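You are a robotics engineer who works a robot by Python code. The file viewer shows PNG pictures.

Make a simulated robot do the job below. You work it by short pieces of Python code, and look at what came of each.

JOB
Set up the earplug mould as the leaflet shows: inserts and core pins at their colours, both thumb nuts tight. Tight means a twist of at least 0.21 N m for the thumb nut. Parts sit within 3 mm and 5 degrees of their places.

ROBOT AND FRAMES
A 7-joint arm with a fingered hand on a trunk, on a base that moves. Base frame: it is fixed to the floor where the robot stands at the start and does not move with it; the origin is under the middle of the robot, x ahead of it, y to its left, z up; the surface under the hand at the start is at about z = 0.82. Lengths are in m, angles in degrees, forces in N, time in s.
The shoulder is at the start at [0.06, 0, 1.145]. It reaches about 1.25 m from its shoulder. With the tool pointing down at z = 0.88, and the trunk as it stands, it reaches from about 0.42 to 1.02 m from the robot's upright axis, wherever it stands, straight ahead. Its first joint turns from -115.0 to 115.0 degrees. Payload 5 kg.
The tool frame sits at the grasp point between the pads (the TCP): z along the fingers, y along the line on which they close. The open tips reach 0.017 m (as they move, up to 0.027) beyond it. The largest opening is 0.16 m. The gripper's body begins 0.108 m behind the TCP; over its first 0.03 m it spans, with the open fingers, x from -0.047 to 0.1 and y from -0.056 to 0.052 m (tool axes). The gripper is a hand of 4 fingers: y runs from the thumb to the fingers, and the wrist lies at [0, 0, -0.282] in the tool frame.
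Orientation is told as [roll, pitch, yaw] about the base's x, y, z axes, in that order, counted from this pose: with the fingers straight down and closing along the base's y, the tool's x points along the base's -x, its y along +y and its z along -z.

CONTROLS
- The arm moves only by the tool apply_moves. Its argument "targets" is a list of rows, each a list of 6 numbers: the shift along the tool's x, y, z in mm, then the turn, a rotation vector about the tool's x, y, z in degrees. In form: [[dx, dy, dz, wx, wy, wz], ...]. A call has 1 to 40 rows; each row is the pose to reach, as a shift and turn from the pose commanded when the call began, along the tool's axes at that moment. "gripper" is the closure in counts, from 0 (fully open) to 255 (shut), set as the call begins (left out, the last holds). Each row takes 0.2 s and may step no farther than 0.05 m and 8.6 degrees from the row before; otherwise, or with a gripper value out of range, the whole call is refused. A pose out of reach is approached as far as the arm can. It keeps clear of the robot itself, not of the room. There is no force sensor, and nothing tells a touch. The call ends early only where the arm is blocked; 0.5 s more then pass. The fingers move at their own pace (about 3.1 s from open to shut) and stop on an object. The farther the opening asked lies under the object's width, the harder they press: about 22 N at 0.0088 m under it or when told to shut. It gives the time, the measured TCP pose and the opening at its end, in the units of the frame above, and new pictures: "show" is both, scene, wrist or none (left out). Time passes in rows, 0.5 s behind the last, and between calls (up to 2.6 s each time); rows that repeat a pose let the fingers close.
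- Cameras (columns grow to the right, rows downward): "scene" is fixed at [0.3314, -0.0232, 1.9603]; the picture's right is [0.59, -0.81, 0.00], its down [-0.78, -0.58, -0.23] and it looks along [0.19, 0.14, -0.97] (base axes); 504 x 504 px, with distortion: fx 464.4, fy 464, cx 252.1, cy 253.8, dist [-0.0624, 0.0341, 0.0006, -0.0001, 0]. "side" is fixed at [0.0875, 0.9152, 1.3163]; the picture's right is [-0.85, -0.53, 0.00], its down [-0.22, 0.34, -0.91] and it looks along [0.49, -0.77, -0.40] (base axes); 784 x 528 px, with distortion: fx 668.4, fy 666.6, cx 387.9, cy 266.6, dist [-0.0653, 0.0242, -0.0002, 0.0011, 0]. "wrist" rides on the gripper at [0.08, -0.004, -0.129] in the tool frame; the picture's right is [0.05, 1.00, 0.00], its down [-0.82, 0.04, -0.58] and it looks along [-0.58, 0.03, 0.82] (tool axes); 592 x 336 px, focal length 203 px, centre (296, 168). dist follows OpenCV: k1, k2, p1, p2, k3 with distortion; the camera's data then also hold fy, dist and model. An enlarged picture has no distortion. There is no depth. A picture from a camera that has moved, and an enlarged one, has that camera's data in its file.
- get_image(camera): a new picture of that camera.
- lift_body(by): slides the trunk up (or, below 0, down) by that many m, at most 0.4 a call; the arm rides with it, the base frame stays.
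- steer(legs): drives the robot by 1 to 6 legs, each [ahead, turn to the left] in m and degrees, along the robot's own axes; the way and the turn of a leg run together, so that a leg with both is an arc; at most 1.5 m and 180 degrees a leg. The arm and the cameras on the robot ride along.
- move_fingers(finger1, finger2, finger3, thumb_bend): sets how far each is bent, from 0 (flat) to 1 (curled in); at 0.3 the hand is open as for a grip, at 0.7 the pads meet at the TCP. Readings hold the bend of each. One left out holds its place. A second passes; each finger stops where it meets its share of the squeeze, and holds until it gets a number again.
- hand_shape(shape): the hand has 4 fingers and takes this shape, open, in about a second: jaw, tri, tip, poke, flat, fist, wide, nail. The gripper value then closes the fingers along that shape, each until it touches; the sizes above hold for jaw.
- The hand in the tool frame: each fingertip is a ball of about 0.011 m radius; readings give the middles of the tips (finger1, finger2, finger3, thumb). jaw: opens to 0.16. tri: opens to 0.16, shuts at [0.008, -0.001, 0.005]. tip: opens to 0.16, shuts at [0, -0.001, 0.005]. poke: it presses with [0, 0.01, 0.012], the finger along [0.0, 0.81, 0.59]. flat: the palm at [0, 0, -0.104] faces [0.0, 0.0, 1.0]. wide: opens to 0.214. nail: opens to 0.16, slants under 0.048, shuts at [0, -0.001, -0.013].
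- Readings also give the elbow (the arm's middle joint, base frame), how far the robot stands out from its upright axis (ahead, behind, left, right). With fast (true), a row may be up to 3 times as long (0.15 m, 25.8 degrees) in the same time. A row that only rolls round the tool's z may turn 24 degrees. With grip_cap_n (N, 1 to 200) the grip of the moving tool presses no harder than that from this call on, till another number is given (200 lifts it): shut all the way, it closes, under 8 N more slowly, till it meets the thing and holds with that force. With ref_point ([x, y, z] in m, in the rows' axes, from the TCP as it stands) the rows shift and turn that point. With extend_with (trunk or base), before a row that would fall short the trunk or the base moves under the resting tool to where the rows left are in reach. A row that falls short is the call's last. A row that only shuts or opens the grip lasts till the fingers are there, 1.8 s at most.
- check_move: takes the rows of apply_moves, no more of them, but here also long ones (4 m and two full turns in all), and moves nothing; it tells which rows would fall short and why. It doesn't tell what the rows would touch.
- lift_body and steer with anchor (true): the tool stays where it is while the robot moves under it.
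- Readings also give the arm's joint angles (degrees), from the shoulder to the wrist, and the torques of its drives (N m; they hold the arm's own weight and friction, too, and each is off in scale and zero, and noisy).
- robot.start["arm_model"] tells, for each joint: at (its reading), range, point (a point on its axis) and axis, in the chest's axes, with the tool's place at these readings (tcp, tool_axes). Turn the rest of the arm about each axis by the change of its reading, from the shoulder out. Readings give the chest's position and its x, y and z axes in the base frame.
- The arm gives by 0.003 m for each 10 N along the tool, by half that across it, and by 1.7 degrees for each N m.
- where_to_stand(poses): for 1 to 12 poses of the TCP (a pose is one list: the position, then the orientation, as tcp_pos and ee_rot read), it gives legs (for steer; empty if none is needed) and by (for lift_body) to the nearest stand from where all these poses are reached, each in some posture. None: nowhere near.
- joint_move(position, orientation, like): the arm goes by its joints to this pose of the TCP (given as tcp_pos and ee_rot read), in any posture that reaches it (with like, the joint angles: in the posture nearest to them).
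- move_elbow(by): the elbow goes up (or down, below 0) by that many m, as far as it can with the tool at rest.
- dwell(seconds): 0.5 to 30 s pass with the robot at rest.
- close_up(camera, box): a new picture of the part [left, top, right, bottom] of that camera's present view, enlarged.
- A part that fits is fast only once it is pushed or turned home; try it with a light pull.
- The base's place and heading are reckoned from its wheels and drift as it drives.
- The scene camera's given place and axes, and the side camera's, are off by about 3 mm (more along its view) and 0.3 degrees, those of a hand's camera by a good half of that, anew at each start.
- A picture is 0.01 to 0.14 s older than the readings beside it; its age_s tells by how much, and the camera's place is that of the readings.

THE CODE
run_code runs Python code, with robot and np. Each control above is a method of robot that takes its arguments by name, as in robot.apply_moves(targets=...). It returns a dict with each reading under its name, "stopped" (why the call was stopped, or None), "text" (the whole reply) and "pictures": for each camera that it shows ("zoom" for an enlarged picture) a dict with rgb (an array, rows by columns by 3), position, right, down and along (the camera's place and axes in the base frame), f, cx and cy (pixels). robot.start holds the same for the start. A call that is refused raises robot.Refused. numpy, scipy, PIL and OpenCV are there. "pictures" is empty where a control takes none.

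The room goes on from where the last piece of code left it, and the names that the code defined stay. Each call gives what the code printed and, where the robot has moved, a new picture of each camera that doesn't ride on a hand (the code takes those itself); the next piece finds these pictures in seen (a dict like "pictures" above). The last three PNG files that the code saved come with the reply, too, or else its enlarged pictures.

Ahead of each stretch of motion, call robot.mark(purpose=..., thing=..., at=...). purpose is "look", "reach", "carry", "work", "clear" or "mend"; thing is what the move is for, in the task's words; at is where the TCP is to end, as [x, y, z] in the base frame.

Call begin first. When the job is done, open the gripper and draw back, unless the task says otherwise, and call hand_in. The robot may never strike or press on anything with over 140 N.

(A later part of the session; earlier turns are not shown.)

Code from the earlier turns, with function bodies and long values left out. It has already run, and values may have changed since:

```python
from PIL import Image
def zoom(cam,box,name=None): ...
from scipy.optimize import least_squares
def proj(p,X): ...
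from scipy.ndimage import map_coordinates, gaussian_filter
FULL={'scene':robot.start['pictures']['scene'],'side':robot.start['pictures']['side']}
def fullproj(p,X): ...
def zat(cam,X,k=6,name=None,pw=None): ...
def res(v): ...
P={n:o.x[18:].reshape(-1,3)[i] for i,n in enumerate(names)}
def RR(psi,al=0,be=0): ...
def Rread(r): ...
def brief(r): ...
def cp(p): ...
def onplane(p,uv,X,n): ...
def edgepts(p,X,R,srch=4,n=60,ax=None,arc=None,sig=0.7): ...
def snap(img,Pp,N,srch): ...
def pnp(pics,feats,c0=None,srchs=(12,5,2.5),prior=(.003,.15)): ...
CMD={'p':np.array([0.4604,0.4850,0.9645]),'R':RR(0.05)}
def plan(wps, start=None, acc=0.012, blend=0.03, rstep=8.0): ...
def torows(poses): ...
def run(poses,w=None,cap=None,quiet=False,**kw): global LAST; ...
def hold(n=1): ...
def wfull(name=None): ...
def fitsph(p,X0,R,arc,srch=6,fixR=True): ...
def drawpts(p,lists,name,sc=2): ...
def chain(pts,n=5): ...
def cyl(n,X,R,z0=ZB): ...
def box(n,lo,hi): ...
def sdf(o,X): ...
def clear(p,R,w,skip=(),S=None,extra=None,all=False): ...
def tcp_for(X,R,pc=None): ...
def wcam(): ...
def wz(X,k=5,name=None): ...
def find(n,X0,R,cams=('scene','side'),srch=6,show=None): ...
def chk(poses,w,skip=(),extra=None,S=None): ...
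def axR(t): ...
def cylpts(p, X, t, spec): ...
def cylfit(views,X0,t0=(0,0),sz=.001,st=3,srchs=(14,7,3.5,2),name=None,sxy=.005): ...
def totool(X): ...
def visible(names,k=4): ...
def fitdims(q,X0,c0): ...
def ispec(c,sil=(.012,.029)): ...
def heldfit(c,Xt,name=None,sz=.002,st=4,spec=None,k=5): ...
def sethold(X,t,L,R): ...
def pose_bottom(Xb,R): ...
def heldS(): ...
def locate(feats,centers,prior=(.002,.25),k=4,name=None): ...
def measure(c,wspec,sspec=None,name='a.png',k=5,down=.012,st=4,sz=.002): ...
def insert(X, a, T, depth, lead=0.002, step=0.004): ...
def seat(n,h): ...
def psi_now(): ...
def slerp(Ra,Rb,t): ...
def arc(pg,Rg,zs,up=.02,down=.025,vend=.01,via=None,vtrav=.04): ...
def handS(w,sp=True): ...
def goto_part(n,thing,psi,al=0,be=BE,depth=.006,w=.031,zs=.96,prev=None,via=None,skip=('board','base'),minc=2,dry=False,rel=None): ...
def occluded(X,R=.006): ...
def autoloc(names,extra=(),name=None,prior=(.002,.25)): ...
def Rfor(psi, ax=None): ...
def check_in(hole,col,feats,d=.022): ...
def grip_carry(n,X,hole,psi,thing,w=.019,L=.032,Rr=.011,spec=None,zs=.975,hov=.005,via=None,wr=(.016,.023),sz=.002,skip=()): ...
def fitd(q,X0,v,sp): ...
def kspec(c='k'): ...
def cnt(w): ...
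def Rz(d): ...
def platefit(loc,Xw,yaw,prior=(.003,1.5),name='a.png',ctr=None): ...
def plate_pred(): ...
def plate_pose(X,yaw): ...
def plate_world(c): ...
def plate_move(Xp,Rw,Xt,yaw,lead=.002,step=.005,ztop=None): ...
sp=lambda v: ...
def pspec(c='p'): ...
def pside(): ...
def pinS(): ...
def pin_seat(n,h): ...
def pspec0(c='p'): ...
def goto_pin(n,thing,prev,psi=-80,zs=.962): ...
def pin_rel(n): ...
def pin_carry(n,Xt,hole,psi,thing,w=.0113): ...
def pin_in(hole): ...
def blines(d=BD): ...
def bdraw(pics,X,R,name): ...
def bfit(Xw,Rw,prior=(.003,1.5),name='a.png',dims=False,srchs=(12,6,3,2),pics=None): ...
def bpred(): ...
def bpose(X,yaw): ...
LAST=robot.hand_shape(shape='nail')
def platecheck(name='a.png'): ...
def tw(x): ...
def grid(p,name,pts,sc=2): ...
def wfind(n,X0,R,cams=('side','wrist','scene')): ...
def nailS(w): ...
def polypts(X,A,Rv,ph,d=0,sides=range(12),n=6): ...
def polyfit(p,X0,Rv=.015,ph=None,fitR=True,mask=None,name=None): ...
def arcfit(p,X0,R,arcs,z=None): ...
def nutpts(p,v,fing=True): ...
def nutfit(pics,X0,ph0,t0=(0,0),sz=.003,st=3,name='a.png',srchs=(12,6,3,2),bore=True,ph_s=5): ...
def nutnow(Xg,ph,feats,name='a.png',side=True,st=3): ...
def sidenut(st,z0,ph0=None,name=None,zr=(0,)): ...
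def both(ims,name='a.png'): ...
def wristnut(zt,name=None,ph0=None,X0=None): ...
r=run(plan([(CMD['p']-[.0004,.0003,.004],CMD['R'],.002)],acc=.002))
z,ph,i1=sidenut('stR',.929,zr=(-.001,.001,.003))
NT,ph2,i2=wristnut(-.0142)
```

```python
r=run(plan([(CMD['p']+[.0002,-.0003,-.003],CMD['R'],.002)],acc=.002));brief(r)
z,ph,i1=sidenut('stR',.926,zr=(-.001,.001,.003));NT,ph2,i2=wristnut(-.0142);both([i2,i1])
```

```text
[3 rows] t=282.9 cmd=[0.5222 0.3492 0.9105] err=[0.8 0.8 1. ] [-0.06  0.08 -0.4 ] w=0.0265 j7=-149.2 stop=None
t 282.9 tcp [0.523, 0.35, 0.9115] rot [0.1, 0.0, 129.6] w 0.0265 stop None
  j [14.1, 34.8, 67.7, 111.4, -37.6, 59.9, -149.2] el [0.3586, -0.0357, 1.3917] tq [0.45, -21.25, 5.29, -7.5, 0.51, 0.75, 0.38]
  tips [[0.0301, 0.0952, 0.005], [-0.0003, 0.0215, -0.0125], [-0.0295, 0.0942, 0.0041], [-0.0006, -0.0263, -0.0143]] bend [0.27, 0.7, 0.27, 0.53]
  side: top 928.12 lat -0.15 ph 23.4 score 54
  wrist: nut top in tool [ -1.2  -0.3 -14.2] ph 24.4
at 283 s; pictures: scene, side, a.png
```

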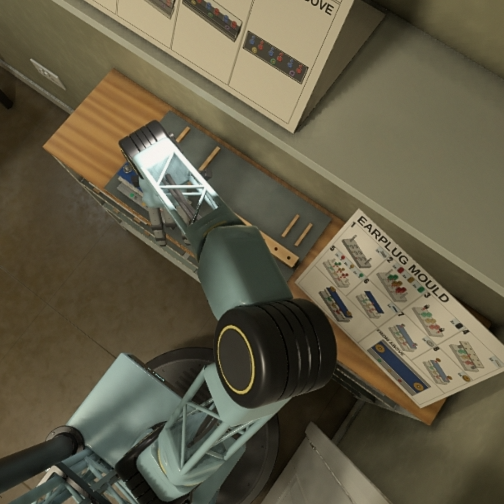

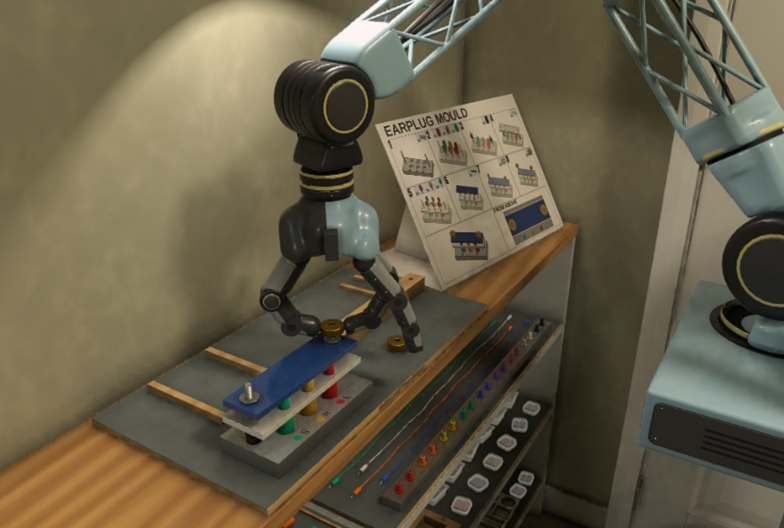

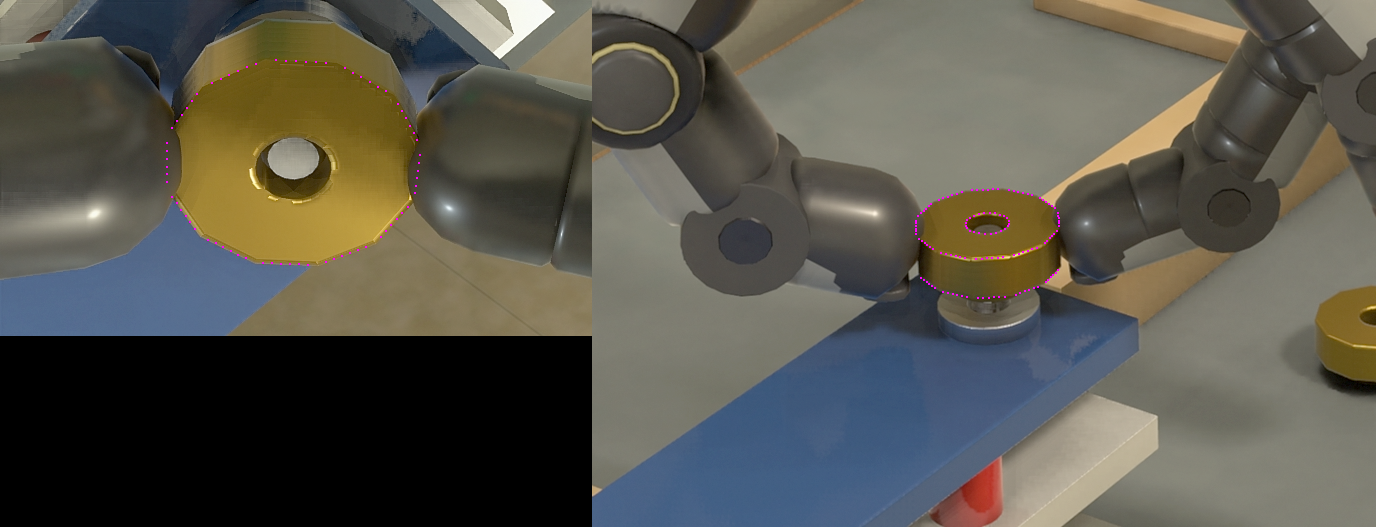

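```python
PSI=130.
def rolls(dpsi,dz=0,mx=23.5,dxy=(0,0)):
    n=int(np.ceil(abs(dpsi)/mx+.8));w=np.ones(n)
    if n>2:w[0]=w[-1]=.6
    s=np.cumsum(w)/w.sum()
    return [(CMD['p']+np.r_[dxy,dz]*k,Rz(dpsi*k)@CMD['R']) for k in s]
def roll(dpsi,dz=0,dxy=(0,0),**kw):
    global PSI
    r=run(rolls(dpsi,dz,dxy=dxy),**kw);PSI+=dpsi;print('  psi',PSI,'bend',r['bend'],'tips',(np.array(r['fingertips'])*1e3).round(1).tolist(),'tq',r['joint torques']);return r
robot.mark(purpose='work',thing='thumb nut',at=list(CMD['p']))
try: r=roll(-80,dz=.0003,cap=2.5)
except robot.Refused as e: print('refused',e)
print(LAST['text'])
def look(st,z0,name='a.png'):
    z,ph,i1=sidenut(st,z0,zr=(-.001,.001));t,ph2,i2=wristnut(0,X0=np.r_[tw([-.0003,0,0])[:2],z-.0006]);both([i2,i1],name);return z,t,ph,ph2
z,t,ph,ph2=look('stR',.928)
```

```text
[5 rows] t=284.4 cmd=[0.5222 0.3492 0.9108] err=[1.4 0.4 0.4] [-0.06 -0.08 -0.1 ] w=0.0244 j7=-81.9 stop=None
  psi 50.0 bend [0.13, 0.7, 0.13, 0.54] tips [[30.1, 112.4, -5.1], [0.1, 22.9, -12.2], [-29.6, 110.9, -4.9], [-0.3, -25.4, -13.2]] tq [3.46, -22.71, 3.31, -11.29, -0.22, 0.03, 0.35]
time_s: 284.4
tcp_pos: [0.5236, 0.3496, 0.9112]
ee_rot: [-0.1, 0.0, 49.9]
grip_width: 0.0244
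shape: nail
bend: [0.13, 0.7, 0.13, 0.54]
fingertips: [[0.0301, 0.1124, -0.0051], [0.0001, 0.0229, -0.0122], [-0.0296, 0.1109, -0.0049], [-0.0003, -0.0254, -0.0132]]
joint angles: [1.8, 25.1, 48.3, 111.5, -23.3, 53.5, -81.9]
joint torques: [3.46, -22.71, 3.31, -11.29, -0.22, 0.03, 0.35]
elbow: [0.3004, 0.027, 1.4345]
joints allow a turn about the tool's z of: [170.0, -120.0]
trunk travel left (down, up): [-0.35, 0.64]
robot x, y, heading: [-0.0018, 0.0018, -0.2]
stands out: [0.602, 0.31, 0.462, 0.35]
chest position: [-0.0007, 0.0002, 0.9943]
chest axes: [[1.0, 0.0, 0.0], [0.0, 1.0, -0.0003], [0.0, 0.0003, 1.0]]
  side: top 929.15 lat 0.76 ph 28.9 score 18
  wrist: nut top in tool [ -0.2    0.05 -17.35] ph 3.5
at 284 s; pictures: scene, side, a.png
```

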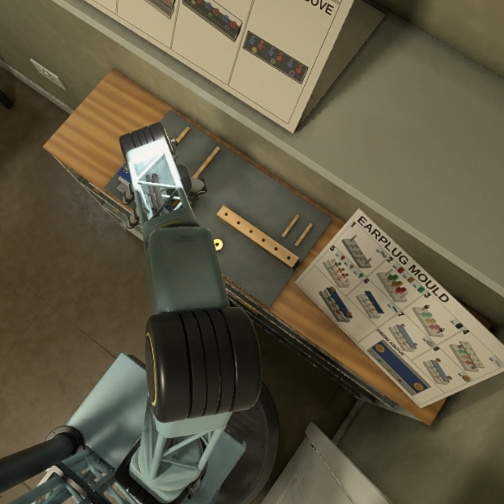

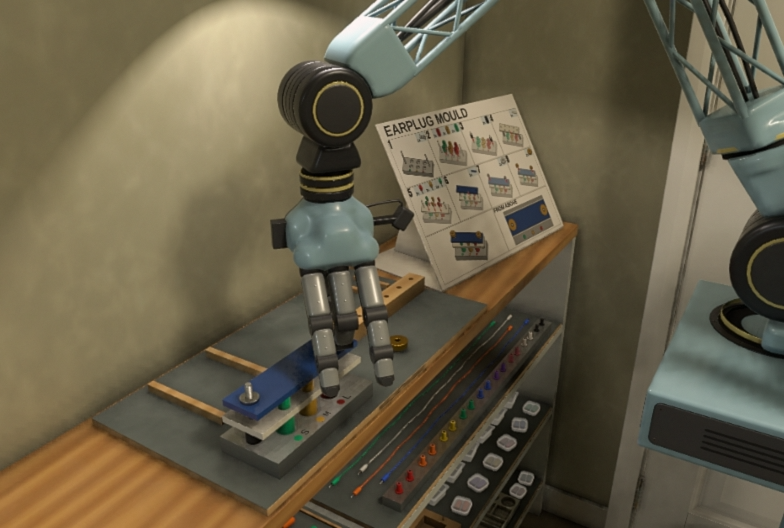

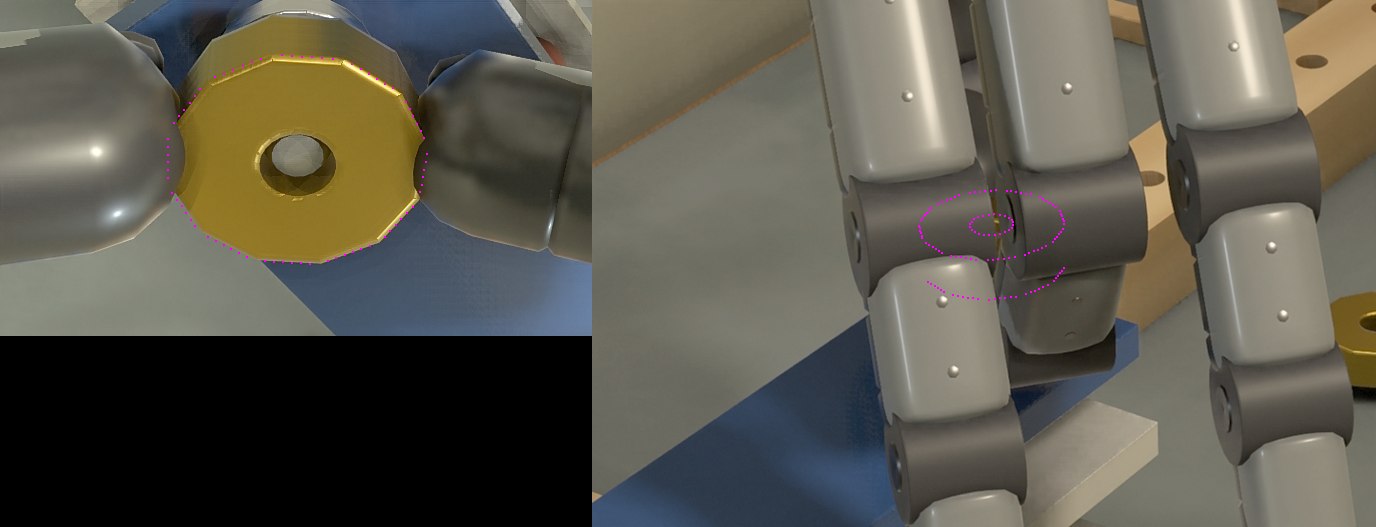

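```python
ps=rolls(-260,0)
print(robot.check_move(targets=torows(ps))['text'])
p=cp(zat('side',tw([0,.11,0]),6));grid(p,'s.png',[tw([x,.111,-.005+d]) for x in(-.03,.03) for d in(0,.01)],sc=1)
```

```text
would fall short: row 9, 10 (row 9: joint 6, 7 at its end (1 is at the shoulder); short by 0.002 m and 27.0 degrees; another posture of the arm reaches the last pose; with extend_with the robot looks for a place from which the rows are in reach)
fingertips at the last pose, as now bent (base frame): [[0.493, 0.237, 0.916], [0.511, 0.329, 0.923], [0.441, 0.267, 0.916], [0.536, 0.372, 0.925]]
at 284 s; pictures: scene, side, s.png
```

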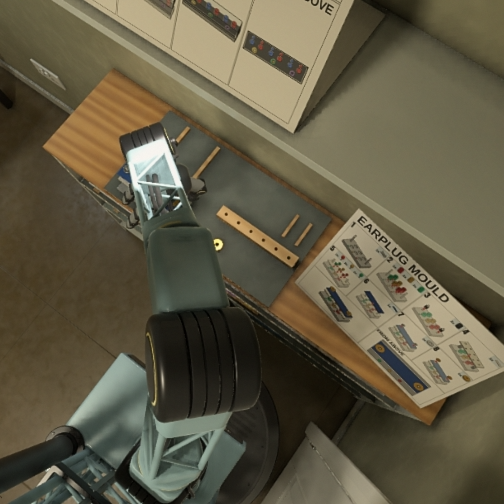

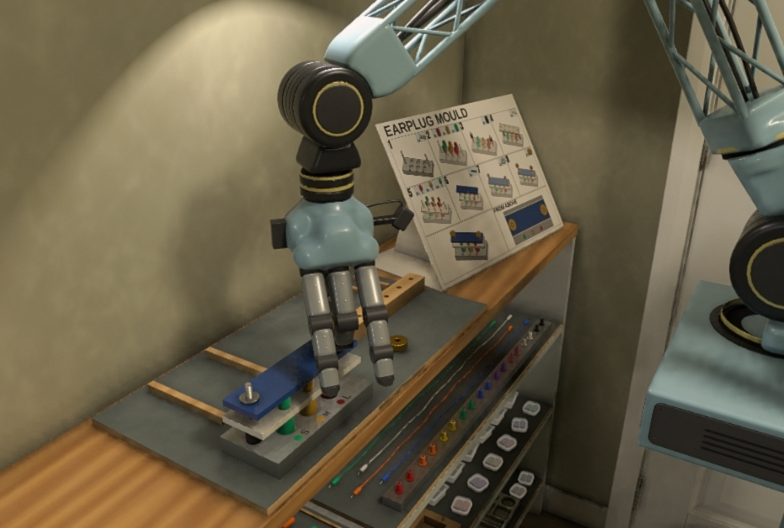

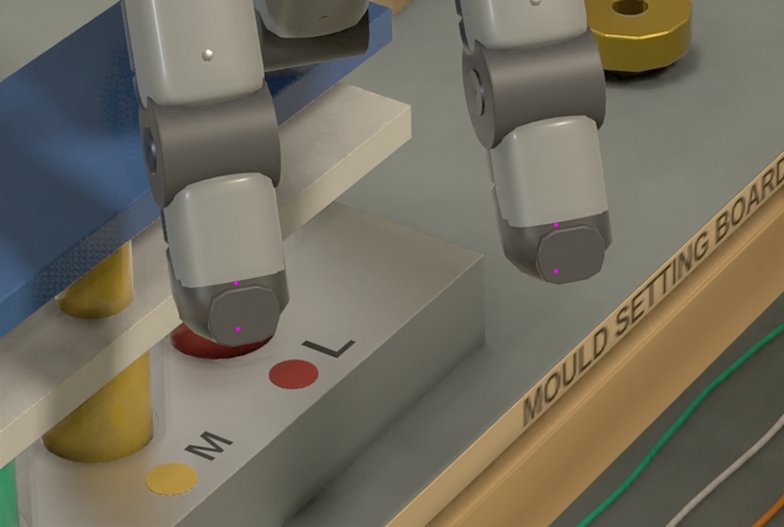

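```python
print([j['range'] for j in robot.start['arm_model']['joints']] if 'joints' in robot.start['arm_model'] else robot.start['arm_model'])
_torows=torows
def torows(ch):
    rows=np.array(_torows(ch),float);prev=np.zeros(3)
    for r in rows:
        v=r[3:];n=np.linalg.norm(v)
        if n>1e-6:
            alts=[v*(n+360*k)/n for k in(-1,0,1)];r[3:]=min(alts,key=lambda a:np.linalg.norm(a-prev))
        prev=r[3:].copy()
    return rows.round(4).tolist()
for a in(-245,-260,-275):print(a,robot.check_move(targets=torows(rolls(a,0)))['text'])
print(torows(rolls(-260,0)))
```

```text
{'at': [-31.83, 21.6, 23.47, 101.13, -9.81, 59.28, -31.13], 'range': [[-112.0, 112.0], [-18.0, 155.0], [-147.0, 147.0], [2.0, 147.0], [-164.0, 164.0], [-115.0, 115.0], [-172.0, 172.0]], 'point': [[0.0599, -0.0002, -0.0999], [0.0599, -0.0003, 0.0001], [0.1068, 0.0288, 0.1393], [0.2383, 0.1306, 0.4497], [0.3214, 0.2539, 0.411], [0.4606, 0.4845, 0.251], [0.4606, 0.4846, 0.181]], 'axis': [[0.0001, 0.0002, -1.0], [-0.5274, 0.8496, 0.0002], [0.3127, 0.1939, 0.9298], [-0.7984, 0.584, 0.1467], [0.4445, 0.736, -0.5106], [-0.8559, 0.5171, 0.0002], [0.0, 0.0003, -1.0]], 'slides': [False, False, False, False, False, False, False], 'tcp': [0.4606, 0.4846, -0.0307], 'tool_axes': [[-1.0, 0.0, 0.0], [0.0, 1.0, 0.0003], [0.0, 0.0003, -1.0]]}
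-245 every row is in reach
fingertips at the last pose, as now bent (base frame): [[0.523, 0.233, 0.916], [0.517, 0.327, 0.923], [0.465, 0.249, 0.916], [0.53, 0.374, 0.925]]
-260 every row is in reach
fingertips at the last pose, as now bent (base frame): [[0.493, 0.237, 0.916], [0.511, 0.329, 0.923], [0.441, 0.267, 0.916], [0.536, 0.372, 0.925]]
-275 would fall short: row 13 (row 13: the arm would meet the robot's body; short by 0.0 m and 4.0 degrees; another posture of the arm reaches the last pose; with extend_with the robot looks for a place from which the rows are in reach)
fingertips at the last pose, as now bent (base frame): [[0.465, 0.249, 0.916], [0.507, 0.333, 0.923], [0.422, 0.291, 0.916], [0.541, 0.367, 0.925]]
[[0.0, 0.0, 0.0, 0.0, 0.0, 13.929], [0.0, 0.0, 0.0, 0.0, 0.0, 37.143], [0.0, 0.0, 0.0, 0.0, 0.0, 60.357], [0.0, 0.0, 0.0, 0.0, 0.0, 83.571], [0.0, 0.0, 0.0, 0.0, 0.0, 106.786], [0.0, 0.0, 0.0, 0.0, 0.0, 130.0], [0.0, 0.0, 0.0, 0.0, 0.0, 153.214], [0.0, 0.0, 0.0, 0.0, 0.0, 176.429], [0.0, 0.0, 0.0, 0.0, 0.0, 199.643], [0.0, 0.0, 0.0, 0.0, 0.0, 222.857], [0.0, 0.0, 0.0, 0.0, 0.0, 246.071], [0.0, 0.0, 0.0, 0.0, 0.0, 260.0]]
at 284 s; pictures: scene, side
```

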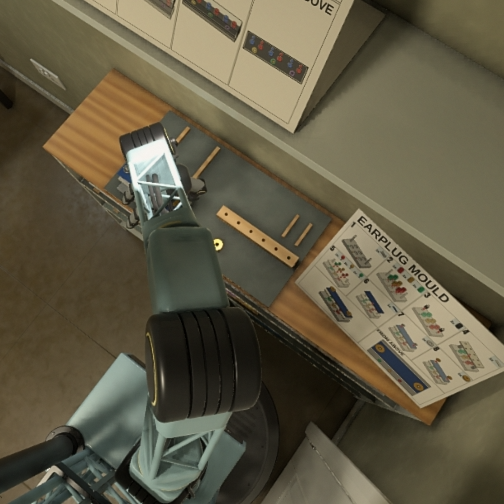

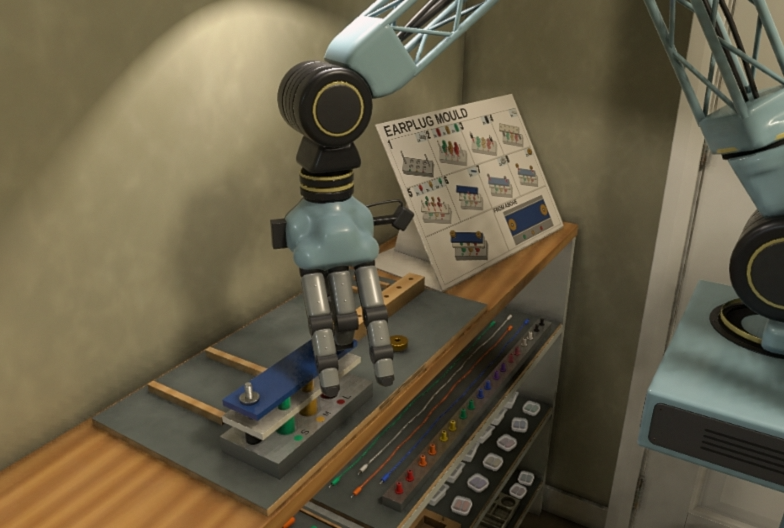

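```python
ps=rolls(-250,0);ps=[(p+[0,0,.0007],R) for p,R in ps]
r=run(ps,cap=2.0);PSI-=250;brief(r)
z,t,ph,ph2=look('stR',.927)
```

```text
[12 rows] t=287.7 cmd=[0.5222 0.3492 0.9115] err=[ 0.8 -0.6 -1.8] [-0.07 -0.19  0.1 ] w=0.0254 j7=151.3 stop=None
t 287.7 tcp [0.523, 0.3486, 0.9097] rot [0.0, 0.2, 160.1] w 0.0254 stop None
  j [-27.5, 18.6, 11.4, 111.5, -4.8, 50.2, 151.3] el [0.2314, 0.0984, 1.4534] tq [2.96, -23.69, -1.88, -12.02, -0.44, 0.43, 0.22]
  tips [[0.0294, 0.1153, -0.0075], [0.0001, 0.0229, -0.0122], [-0.03, 0.1152, -0.008], [-0.0003, -0.0254, -0.0132]] bend [0.1, 0.7, 0.11, 0.54]
  side: top 927.11 lat -0.10 ph 29.9 score 52
  wrist: nut top in tool [ -0.13   0.31 -14.61] ph 29.8
at 288 s; pictures: scene, side, a.png
```

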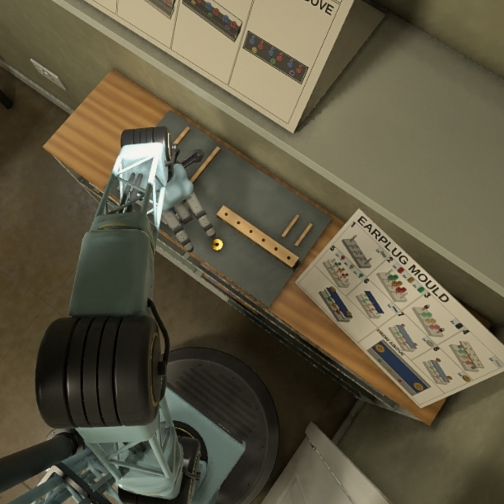

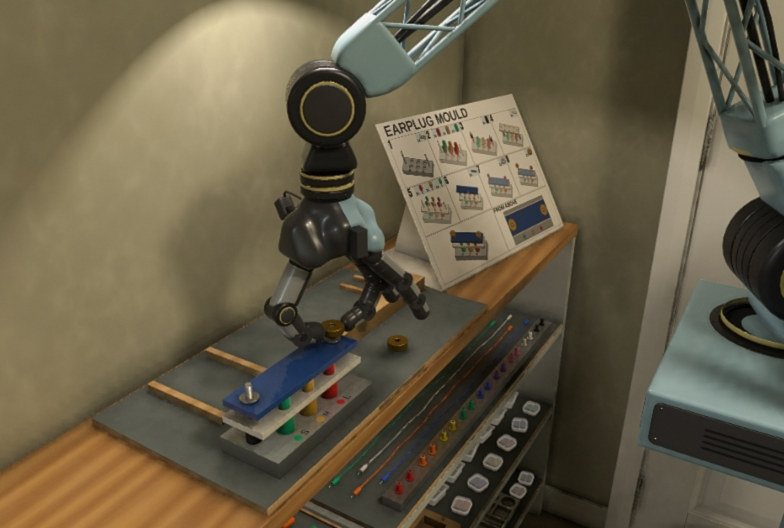

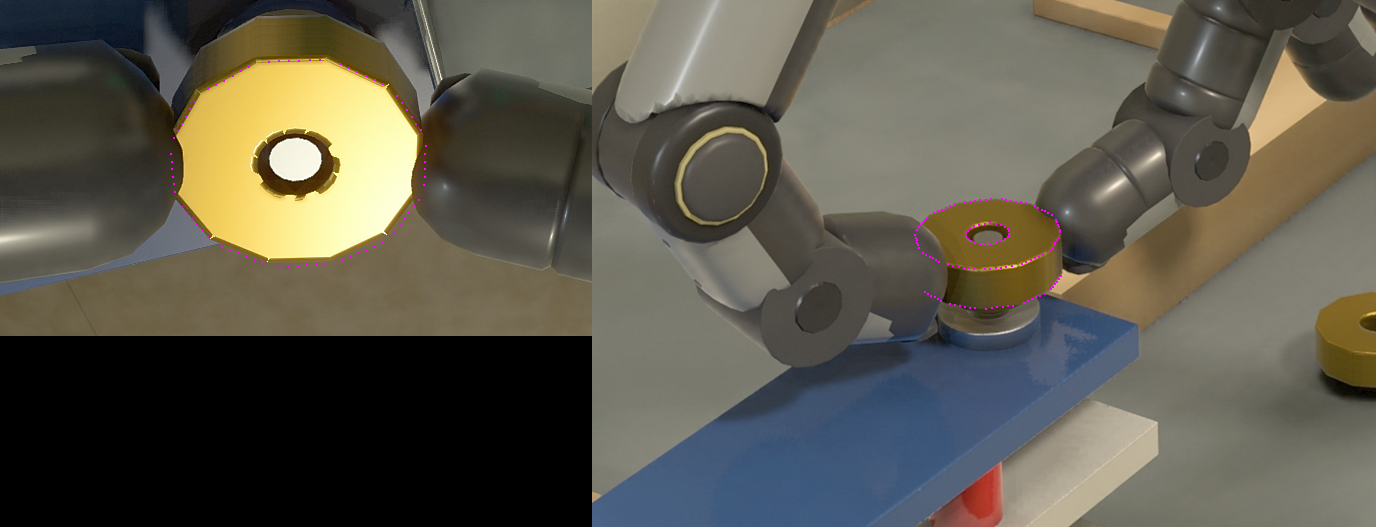

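```python
def back(psi1,z1,bump=0,w=.037,dxy=(0,0),**kw):
    global PSI
    d=psi1-PSI;ps=rolls(d,z1-CMD['p'][2],dxy=dxy);n=len(ps)
    if bump:ps=[(p+[0,0,bump*np.sin(np.pi*(i+1)/n)**.8 if i<n-1 else 0],R) for i,(p,R) in enumerate(ps)]
    r=run(hold(1)+ps,w=w,**kw);PSI=psi1;return r
def fwd(psi1,dz=0,w=.0235,cap=2.0,**kw):
    global PSI
    r=run(hold(1)+rolls(psi1-PSI,dz),w=w,cap=cap,**kw);PSI=psi1;print('  bend',r['bend'],'tq',r['joint torques']);return r
robot.mark(purpose='work',thing='thumb nut',at=list(CMD['p']))
try:
    r=back(135,.9112,bump=.005);z,t,ph,ph2=look('stR',.927)
except robot.Refused as e: print('refused',e)
```

```text
[17 rows] t=293.1 cmd=[0.5222 0.3492 0.9112] err=[ 0.9 -1.1 -1.9] [0.07 0.07 0.1 ] w=0.0371 j7=-142.7 stop=None
  side: top 927.07 lat -0.12 ph 29.3 score 61
  wrist: nut top in tool [ -0.41  -0.83 -14.87] ph 29.3
at 293 s; pictures: scene, side, a.png
```

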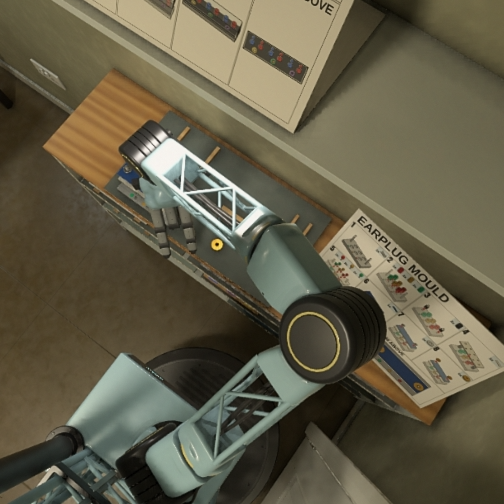

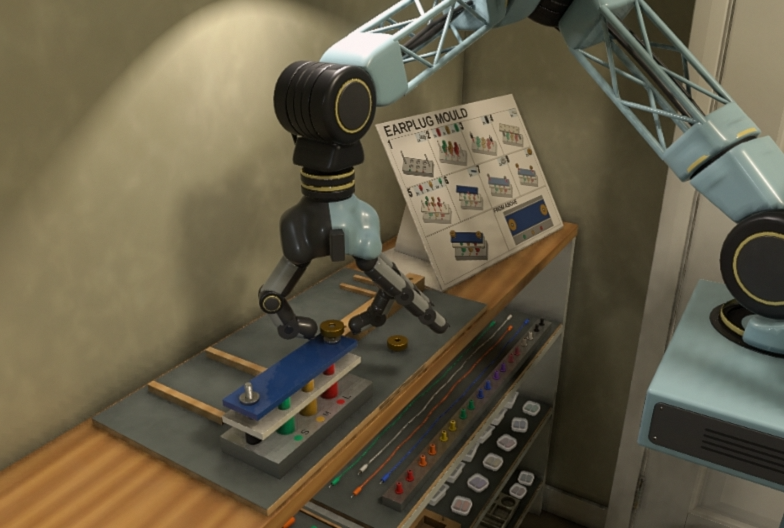

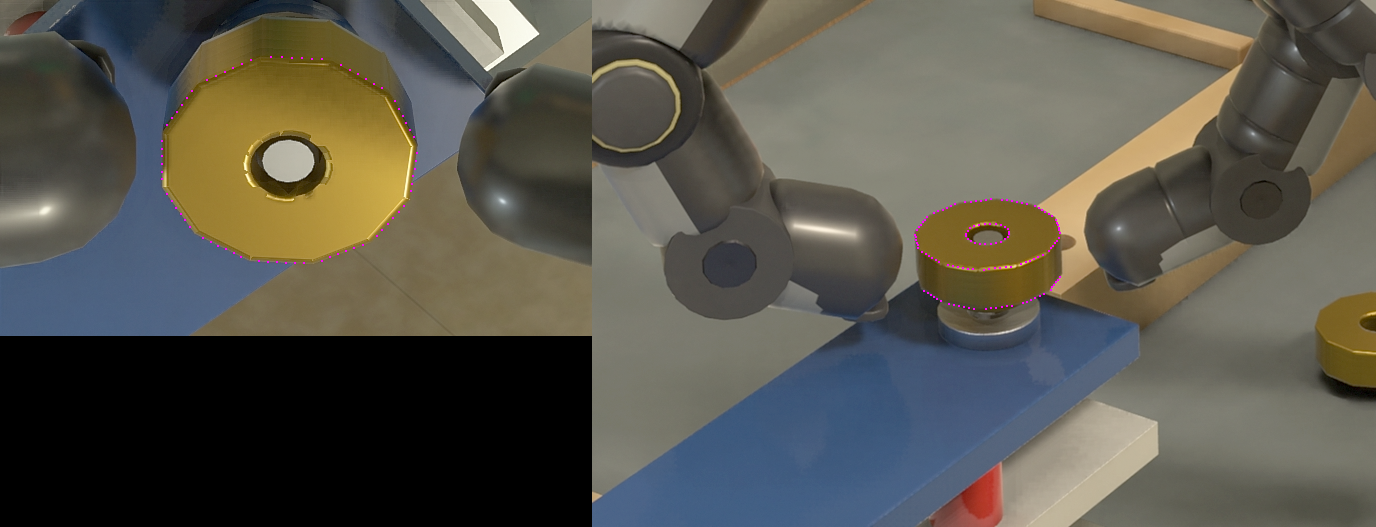

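```python
print(LAST['text'])
```

```text
time_s: 293.1
tcp_pos: [0.5231, 0.3481, 0.9093]
ee_rot: [0.0, -0.1, 135.1]
grip_width: 0.0371
shape: nail
bend: [0.02, 0.65, 0.01, 0.5]
fingertips: [[0.0299, 0.1232, -0.0132], [-0.0006, 0.0284, -0.0126], [-0.0302, 0.1243, -0.015], [-0.0001, -0.0323, -0.0135]]
joint angles: [19.7, 48.6, 82.6, 111.6, -52.0, 70.3, -142.7]
joint torques: [1.1, -24.84, 8.67, -8.6, 0.08, 0.26, 0.43]
elbow: [0.4306, -0.0866, 1.3196]
joints allow a turn about the tool's z of: [330.0, -40.0]
trunk travel left (down, up): [-0.35, 0.64]
robot x, y, heading: [-0.0018, 0.0018, -0.2]
stands out: [0.609, 0.31, 0.426, 0.35]
chest position: [-0.0, 0.0005, 0.9954]
chest axes: [[1.0, 0.0, -0.0001], [0.0, 1.0, -0.0001], [0.0001, 0.0001, 1.0]]
at 293 s; pictures: none, as the robot has not moved
```

```python
r=fwd(-195);print(r['joint angles'],r['elbow']);z,t,ph,ph2=look('stR',.926)
```

```text
[16 rows] t=297.8 cmd=[0.5222 0.3492 0.9112] err=[ 0.9  0.1 -1.2] [ 0.22  0.04 -0.2 ] w=0.0255 j7=146.3 stop=None
  bend [0.09, 0.69, 0.09, 0.53] tq [1.5, -24.7, -0.23, -13.49, 0.01, -0.05, 0.53]
[-27.3, 18.7, 11.5, 111.6, -4.5, 50.0, 146.3] [0.2331, 0.0983, 1.4548]
  side: top 926.08 lat -0.10 ph 23.3 score 55
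  wrist: nut top in tool [ -0.15   0.51 -13.88] ph 26.7
at 298 s; pictures: scene, side, a.png
```

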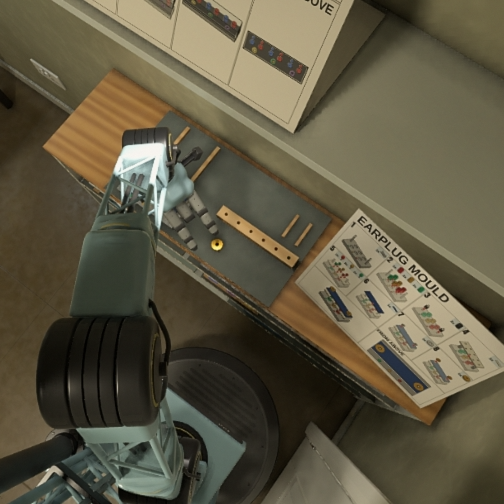

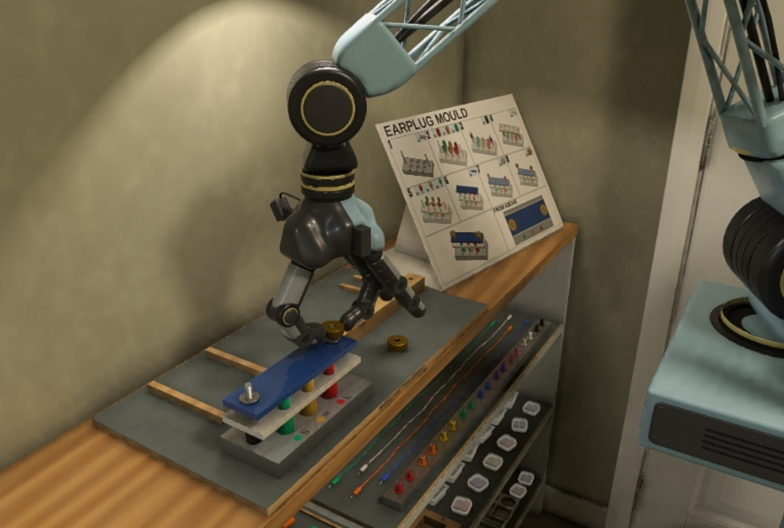

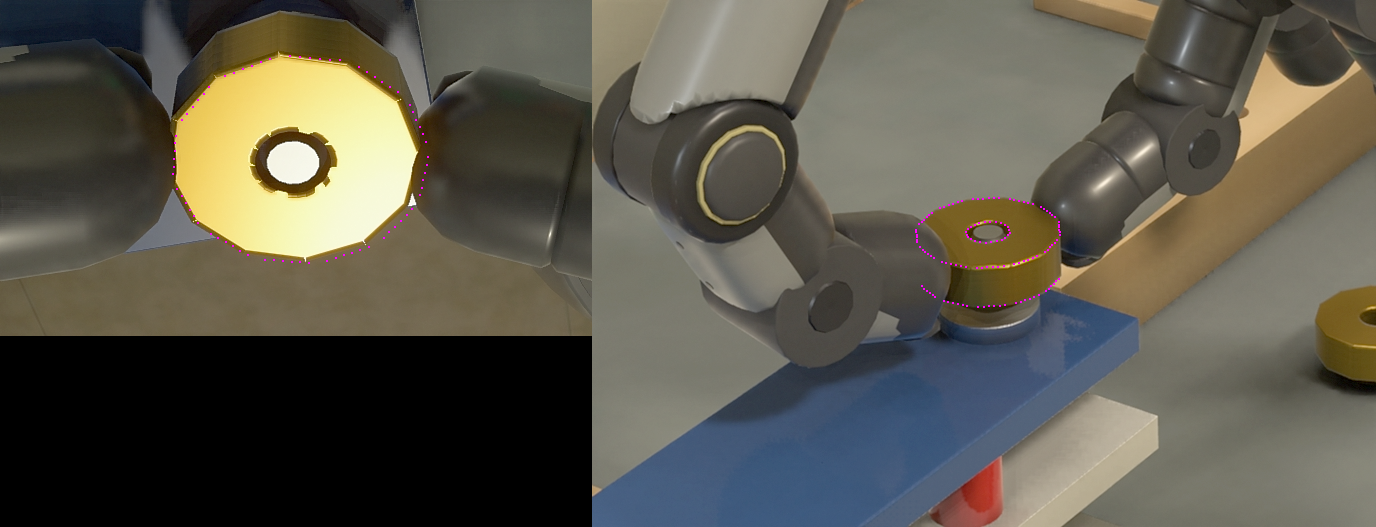

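```python
r=back(120,.9112,bump=.005);z,t,ph,ph2=look('stR',.926,'a0.png');print(r['joint angles'])
r=fwd(-195,cap=2.3);z,t,ph,ph2=look('stR',.925)
```

```text
[16 rows] t=302.9 cmd=[0.5222 0.3492 0.9112] err=[ 0.4 -0.7  1. ] [-0.04 -0.14  0.2 ] w=0.0359 j7=-130.4 stop=None
  side: top 926.03 lat -0.10 ph 23.9 score 72
  wrist: nut top in tool [ -0.97  -0.21 -13.83] ph 23.5
[18.7, 44.8, 79.2, 111.6, -48.7, 67.4, -130.4]
[16 rows] t=307.3 cmd=[0.5222 0.3492 0.9112] err=[ 0.6  0.  -0.6] [ 0.12  0.07 -0.2 ] w=0.0256 j7=146.3 stop=None
  bend [0.11, 0.7, 0.11, 0.53] tq [1.28, -24.75, 0.21, -12.13, -0.21, -0.02, 0.46]
  side: top 925.24 lat -0.03 ph 2.2 score 52
  wrist: nut top in tool [  0.93  -0.1  -13.04] ph 4.4
at 307 s; pictures: scene, side, a0.png, a.png
```

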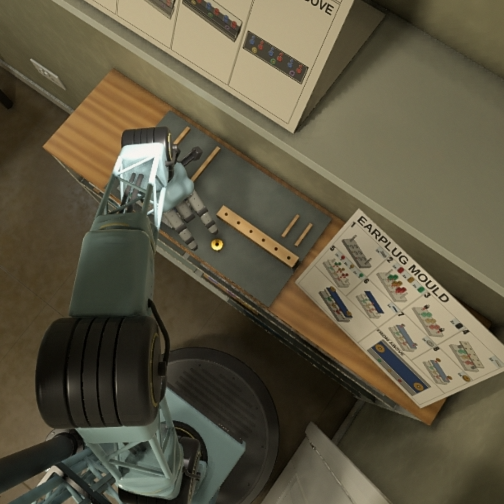

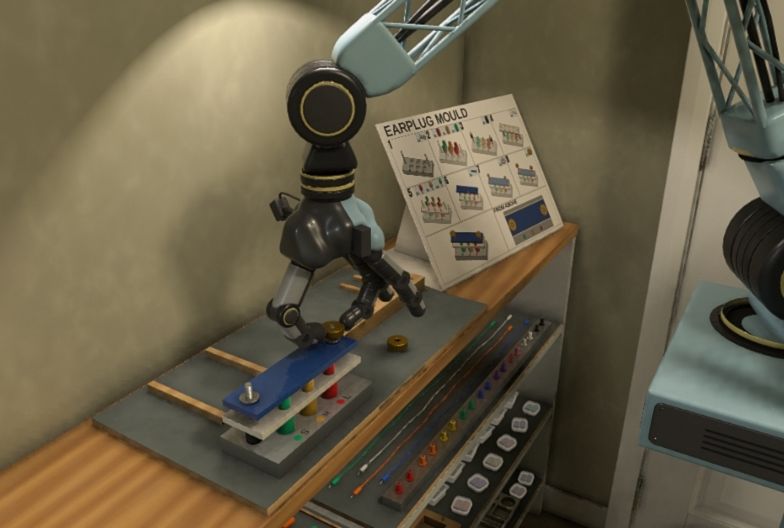

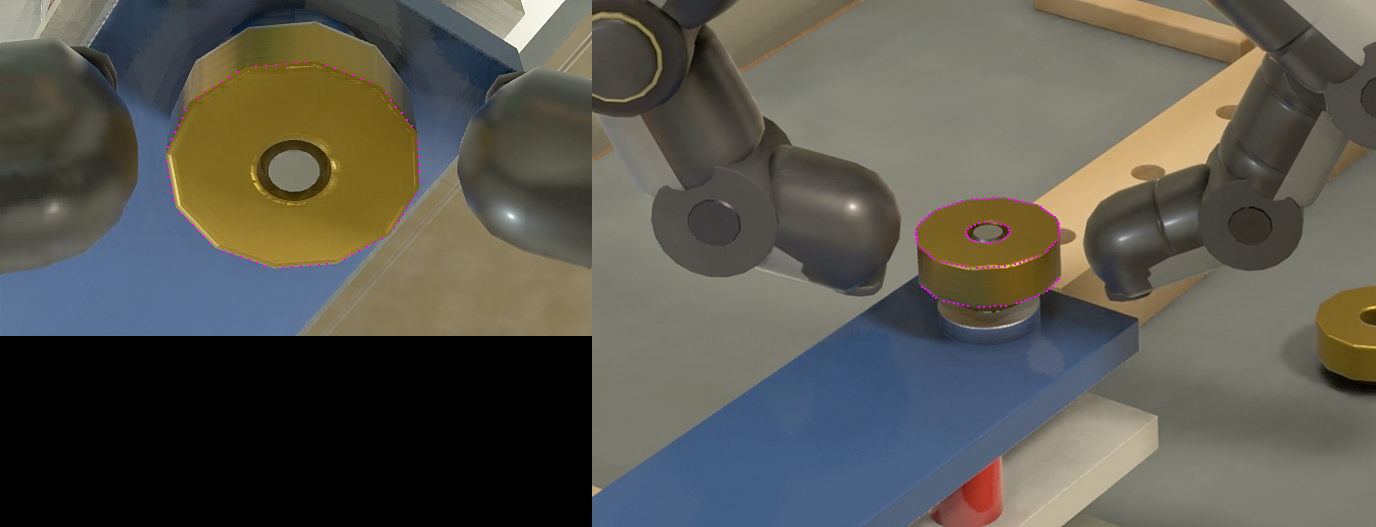

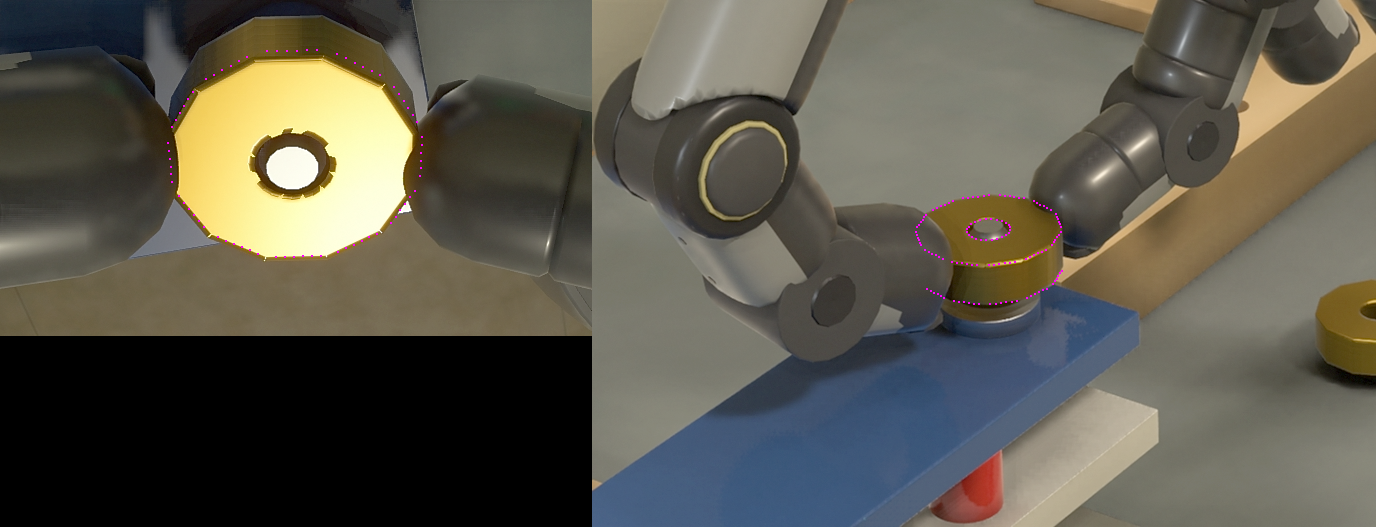

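```python
r=back(122,.9105,bump=.0055);z,t,ph,ph2=look('stR',.925,None or 'a0.png')
def gap(st,name='s.png'):
    u,v=fullproj(FULL['side'],np.r_[P[st][:2],.914]);p=cp(zoom('side',[int(u-24),int(v-16),int(u+24),int(v+16)]));grid(p,name,[],sc=1);return p
gap('stR','s0.png')
r=fwd(-198,cap=2.3);z,t,ph,ph2=look('stR',.924);gap('stR');
```

```text
[16 rows] t=312.3 cmd=[0.5222 0.3492 0.9105] err=[ 0.  -0.6 -0.6] [ 0.14 -0.03  0.4 ] w=0.0369 j7=-132.6 stop=None
  side: top 925.25 lat -0.10 ph 3.9 score 75
  wrist: nut top in tool [ -1.46  -0.56 -13.75] ph 3.7
[16 rows] t=316.9 cmd=[0.5222 0.3492 0.9105] err=[ 0.2 -0.2 -0.4] [ 0.16  0.16 -0.2 ] w=0.0249 j7=149.3 stop=None
  bend [0.08, 0.7, 0.11, 0.53] tq [2.51, -23.93, 0.15, -11.34, -0.05, 0.61, 0.48]
  side: top 924.30 lat -0.08 ph 22.4 score 47
  wrist: nut top in tool [  0.16  -0.1  -12.8 ] ph 15.6
at 317 s; pictures: scene, side, s0.png, a.png, s.png
```

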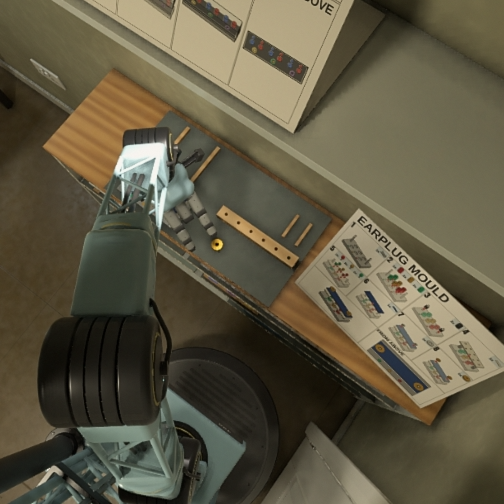

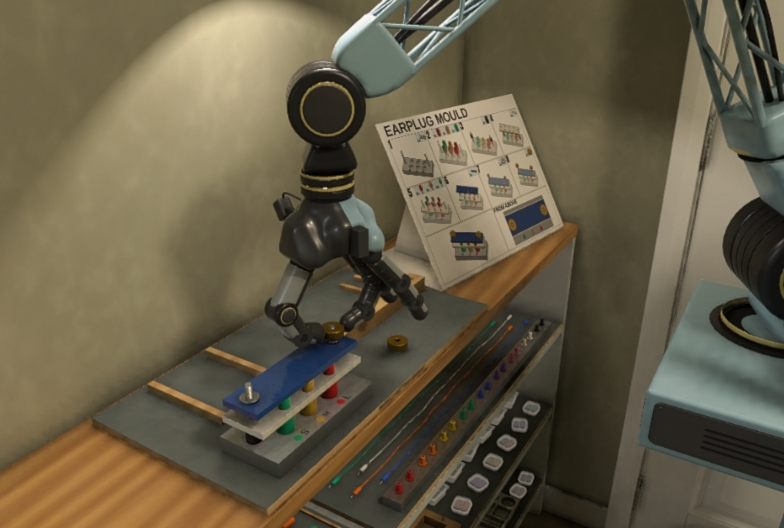

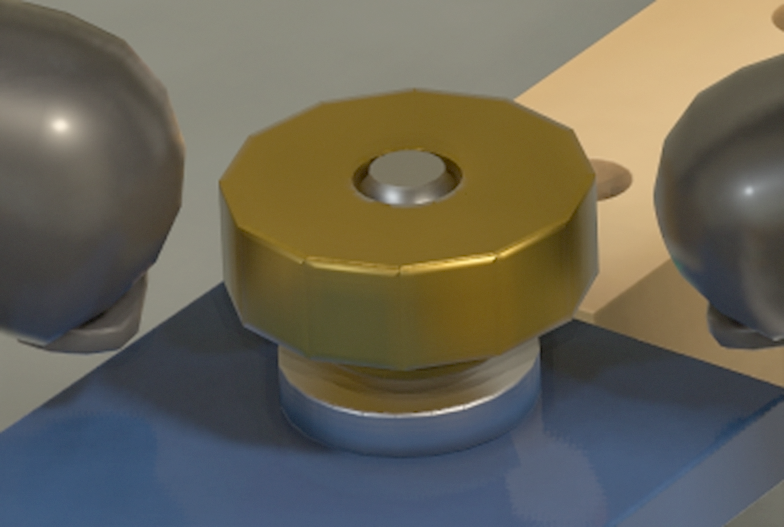

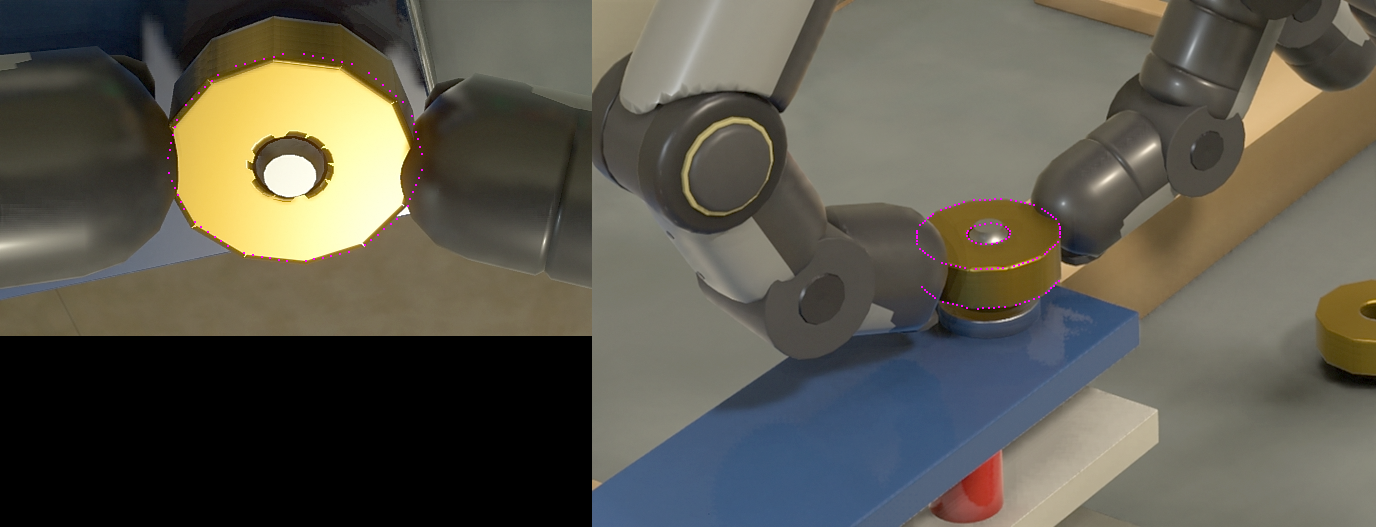

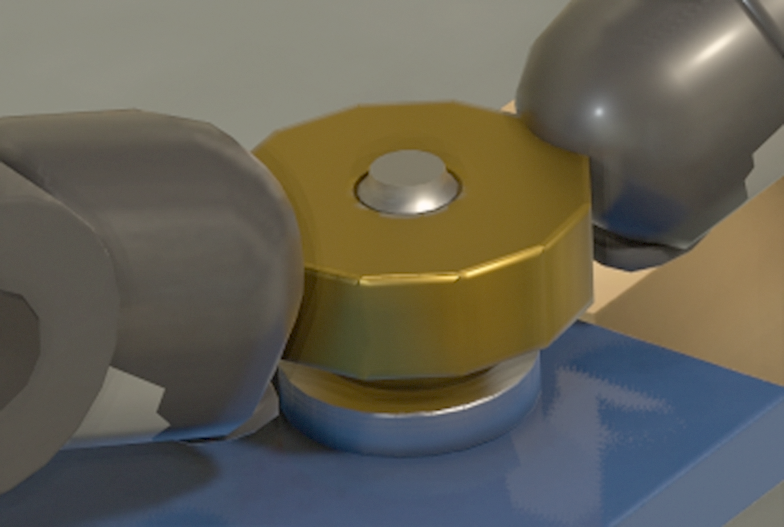

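```python
def farend(st):
    p=cp(zat('side',np.r_[P[st][:2],.908]));w='w2' if st=='stL' else 'w1'
    u=np.array(p['position'])-P[w];X,t,e=cylfit([(p,[('ring',.0105,0,(-80,80)),('ring',.0105,.004,(-80,80))])],P[w],sxy=1e-6,sz=.003,st=1e-3,srchs=(8,4,2));print('  washer',w,'top',round(X[2]*1e3,2));return X[2]
farend('stL');farend('stR')
r=back(127,.910,bump=.006);z,t,ph,ph2=look('stR',.924,'a0.png')
r=fwd(-198,cap=2.3);z,t,ph,ph2=look('stR',.9235);gap('stR');farend('stL');farend('stR');
```

```text
washer w2 top 909.55
  washer w1 top 909.63
[16 rows] t=322.1 cmd=[0.5222 0.3492 0.91  ] err=[ 0.4 -0.3 -0.4] [0.16 0.12 0.1 ] w=0.0364 j7=-135.9 stop=None
  side: top 924.26 lat -0.07 ph 22.2 score 66
  wrist: nut top in tool [ -0.75  -0.77 -13.26] ph 21.5
[16 rows] t=326.7 cmd=[0.5222 0.3492 0.91  ] err=[0.3 0.9 0.1] [ 0.22  0.03 -0.3 ] w=0.025 j7=149.3 stop=None
  bend [0.08, 0.69, 0.11, 0.53] tq [1.08, -24.74, 0.37, -13.07, 0.08, -0.19, 0.29]
  side: top 923.27 lat -0.08 ph 23.8 score 50
  wrist: nut top in tool [ -0.19  -0.08 -12.27] ph 3.5
  washer w2 top 910.83
  washer w1 top 909.48
at 332 s; pictures: scene, side, a0.png, a.png, s.png
```

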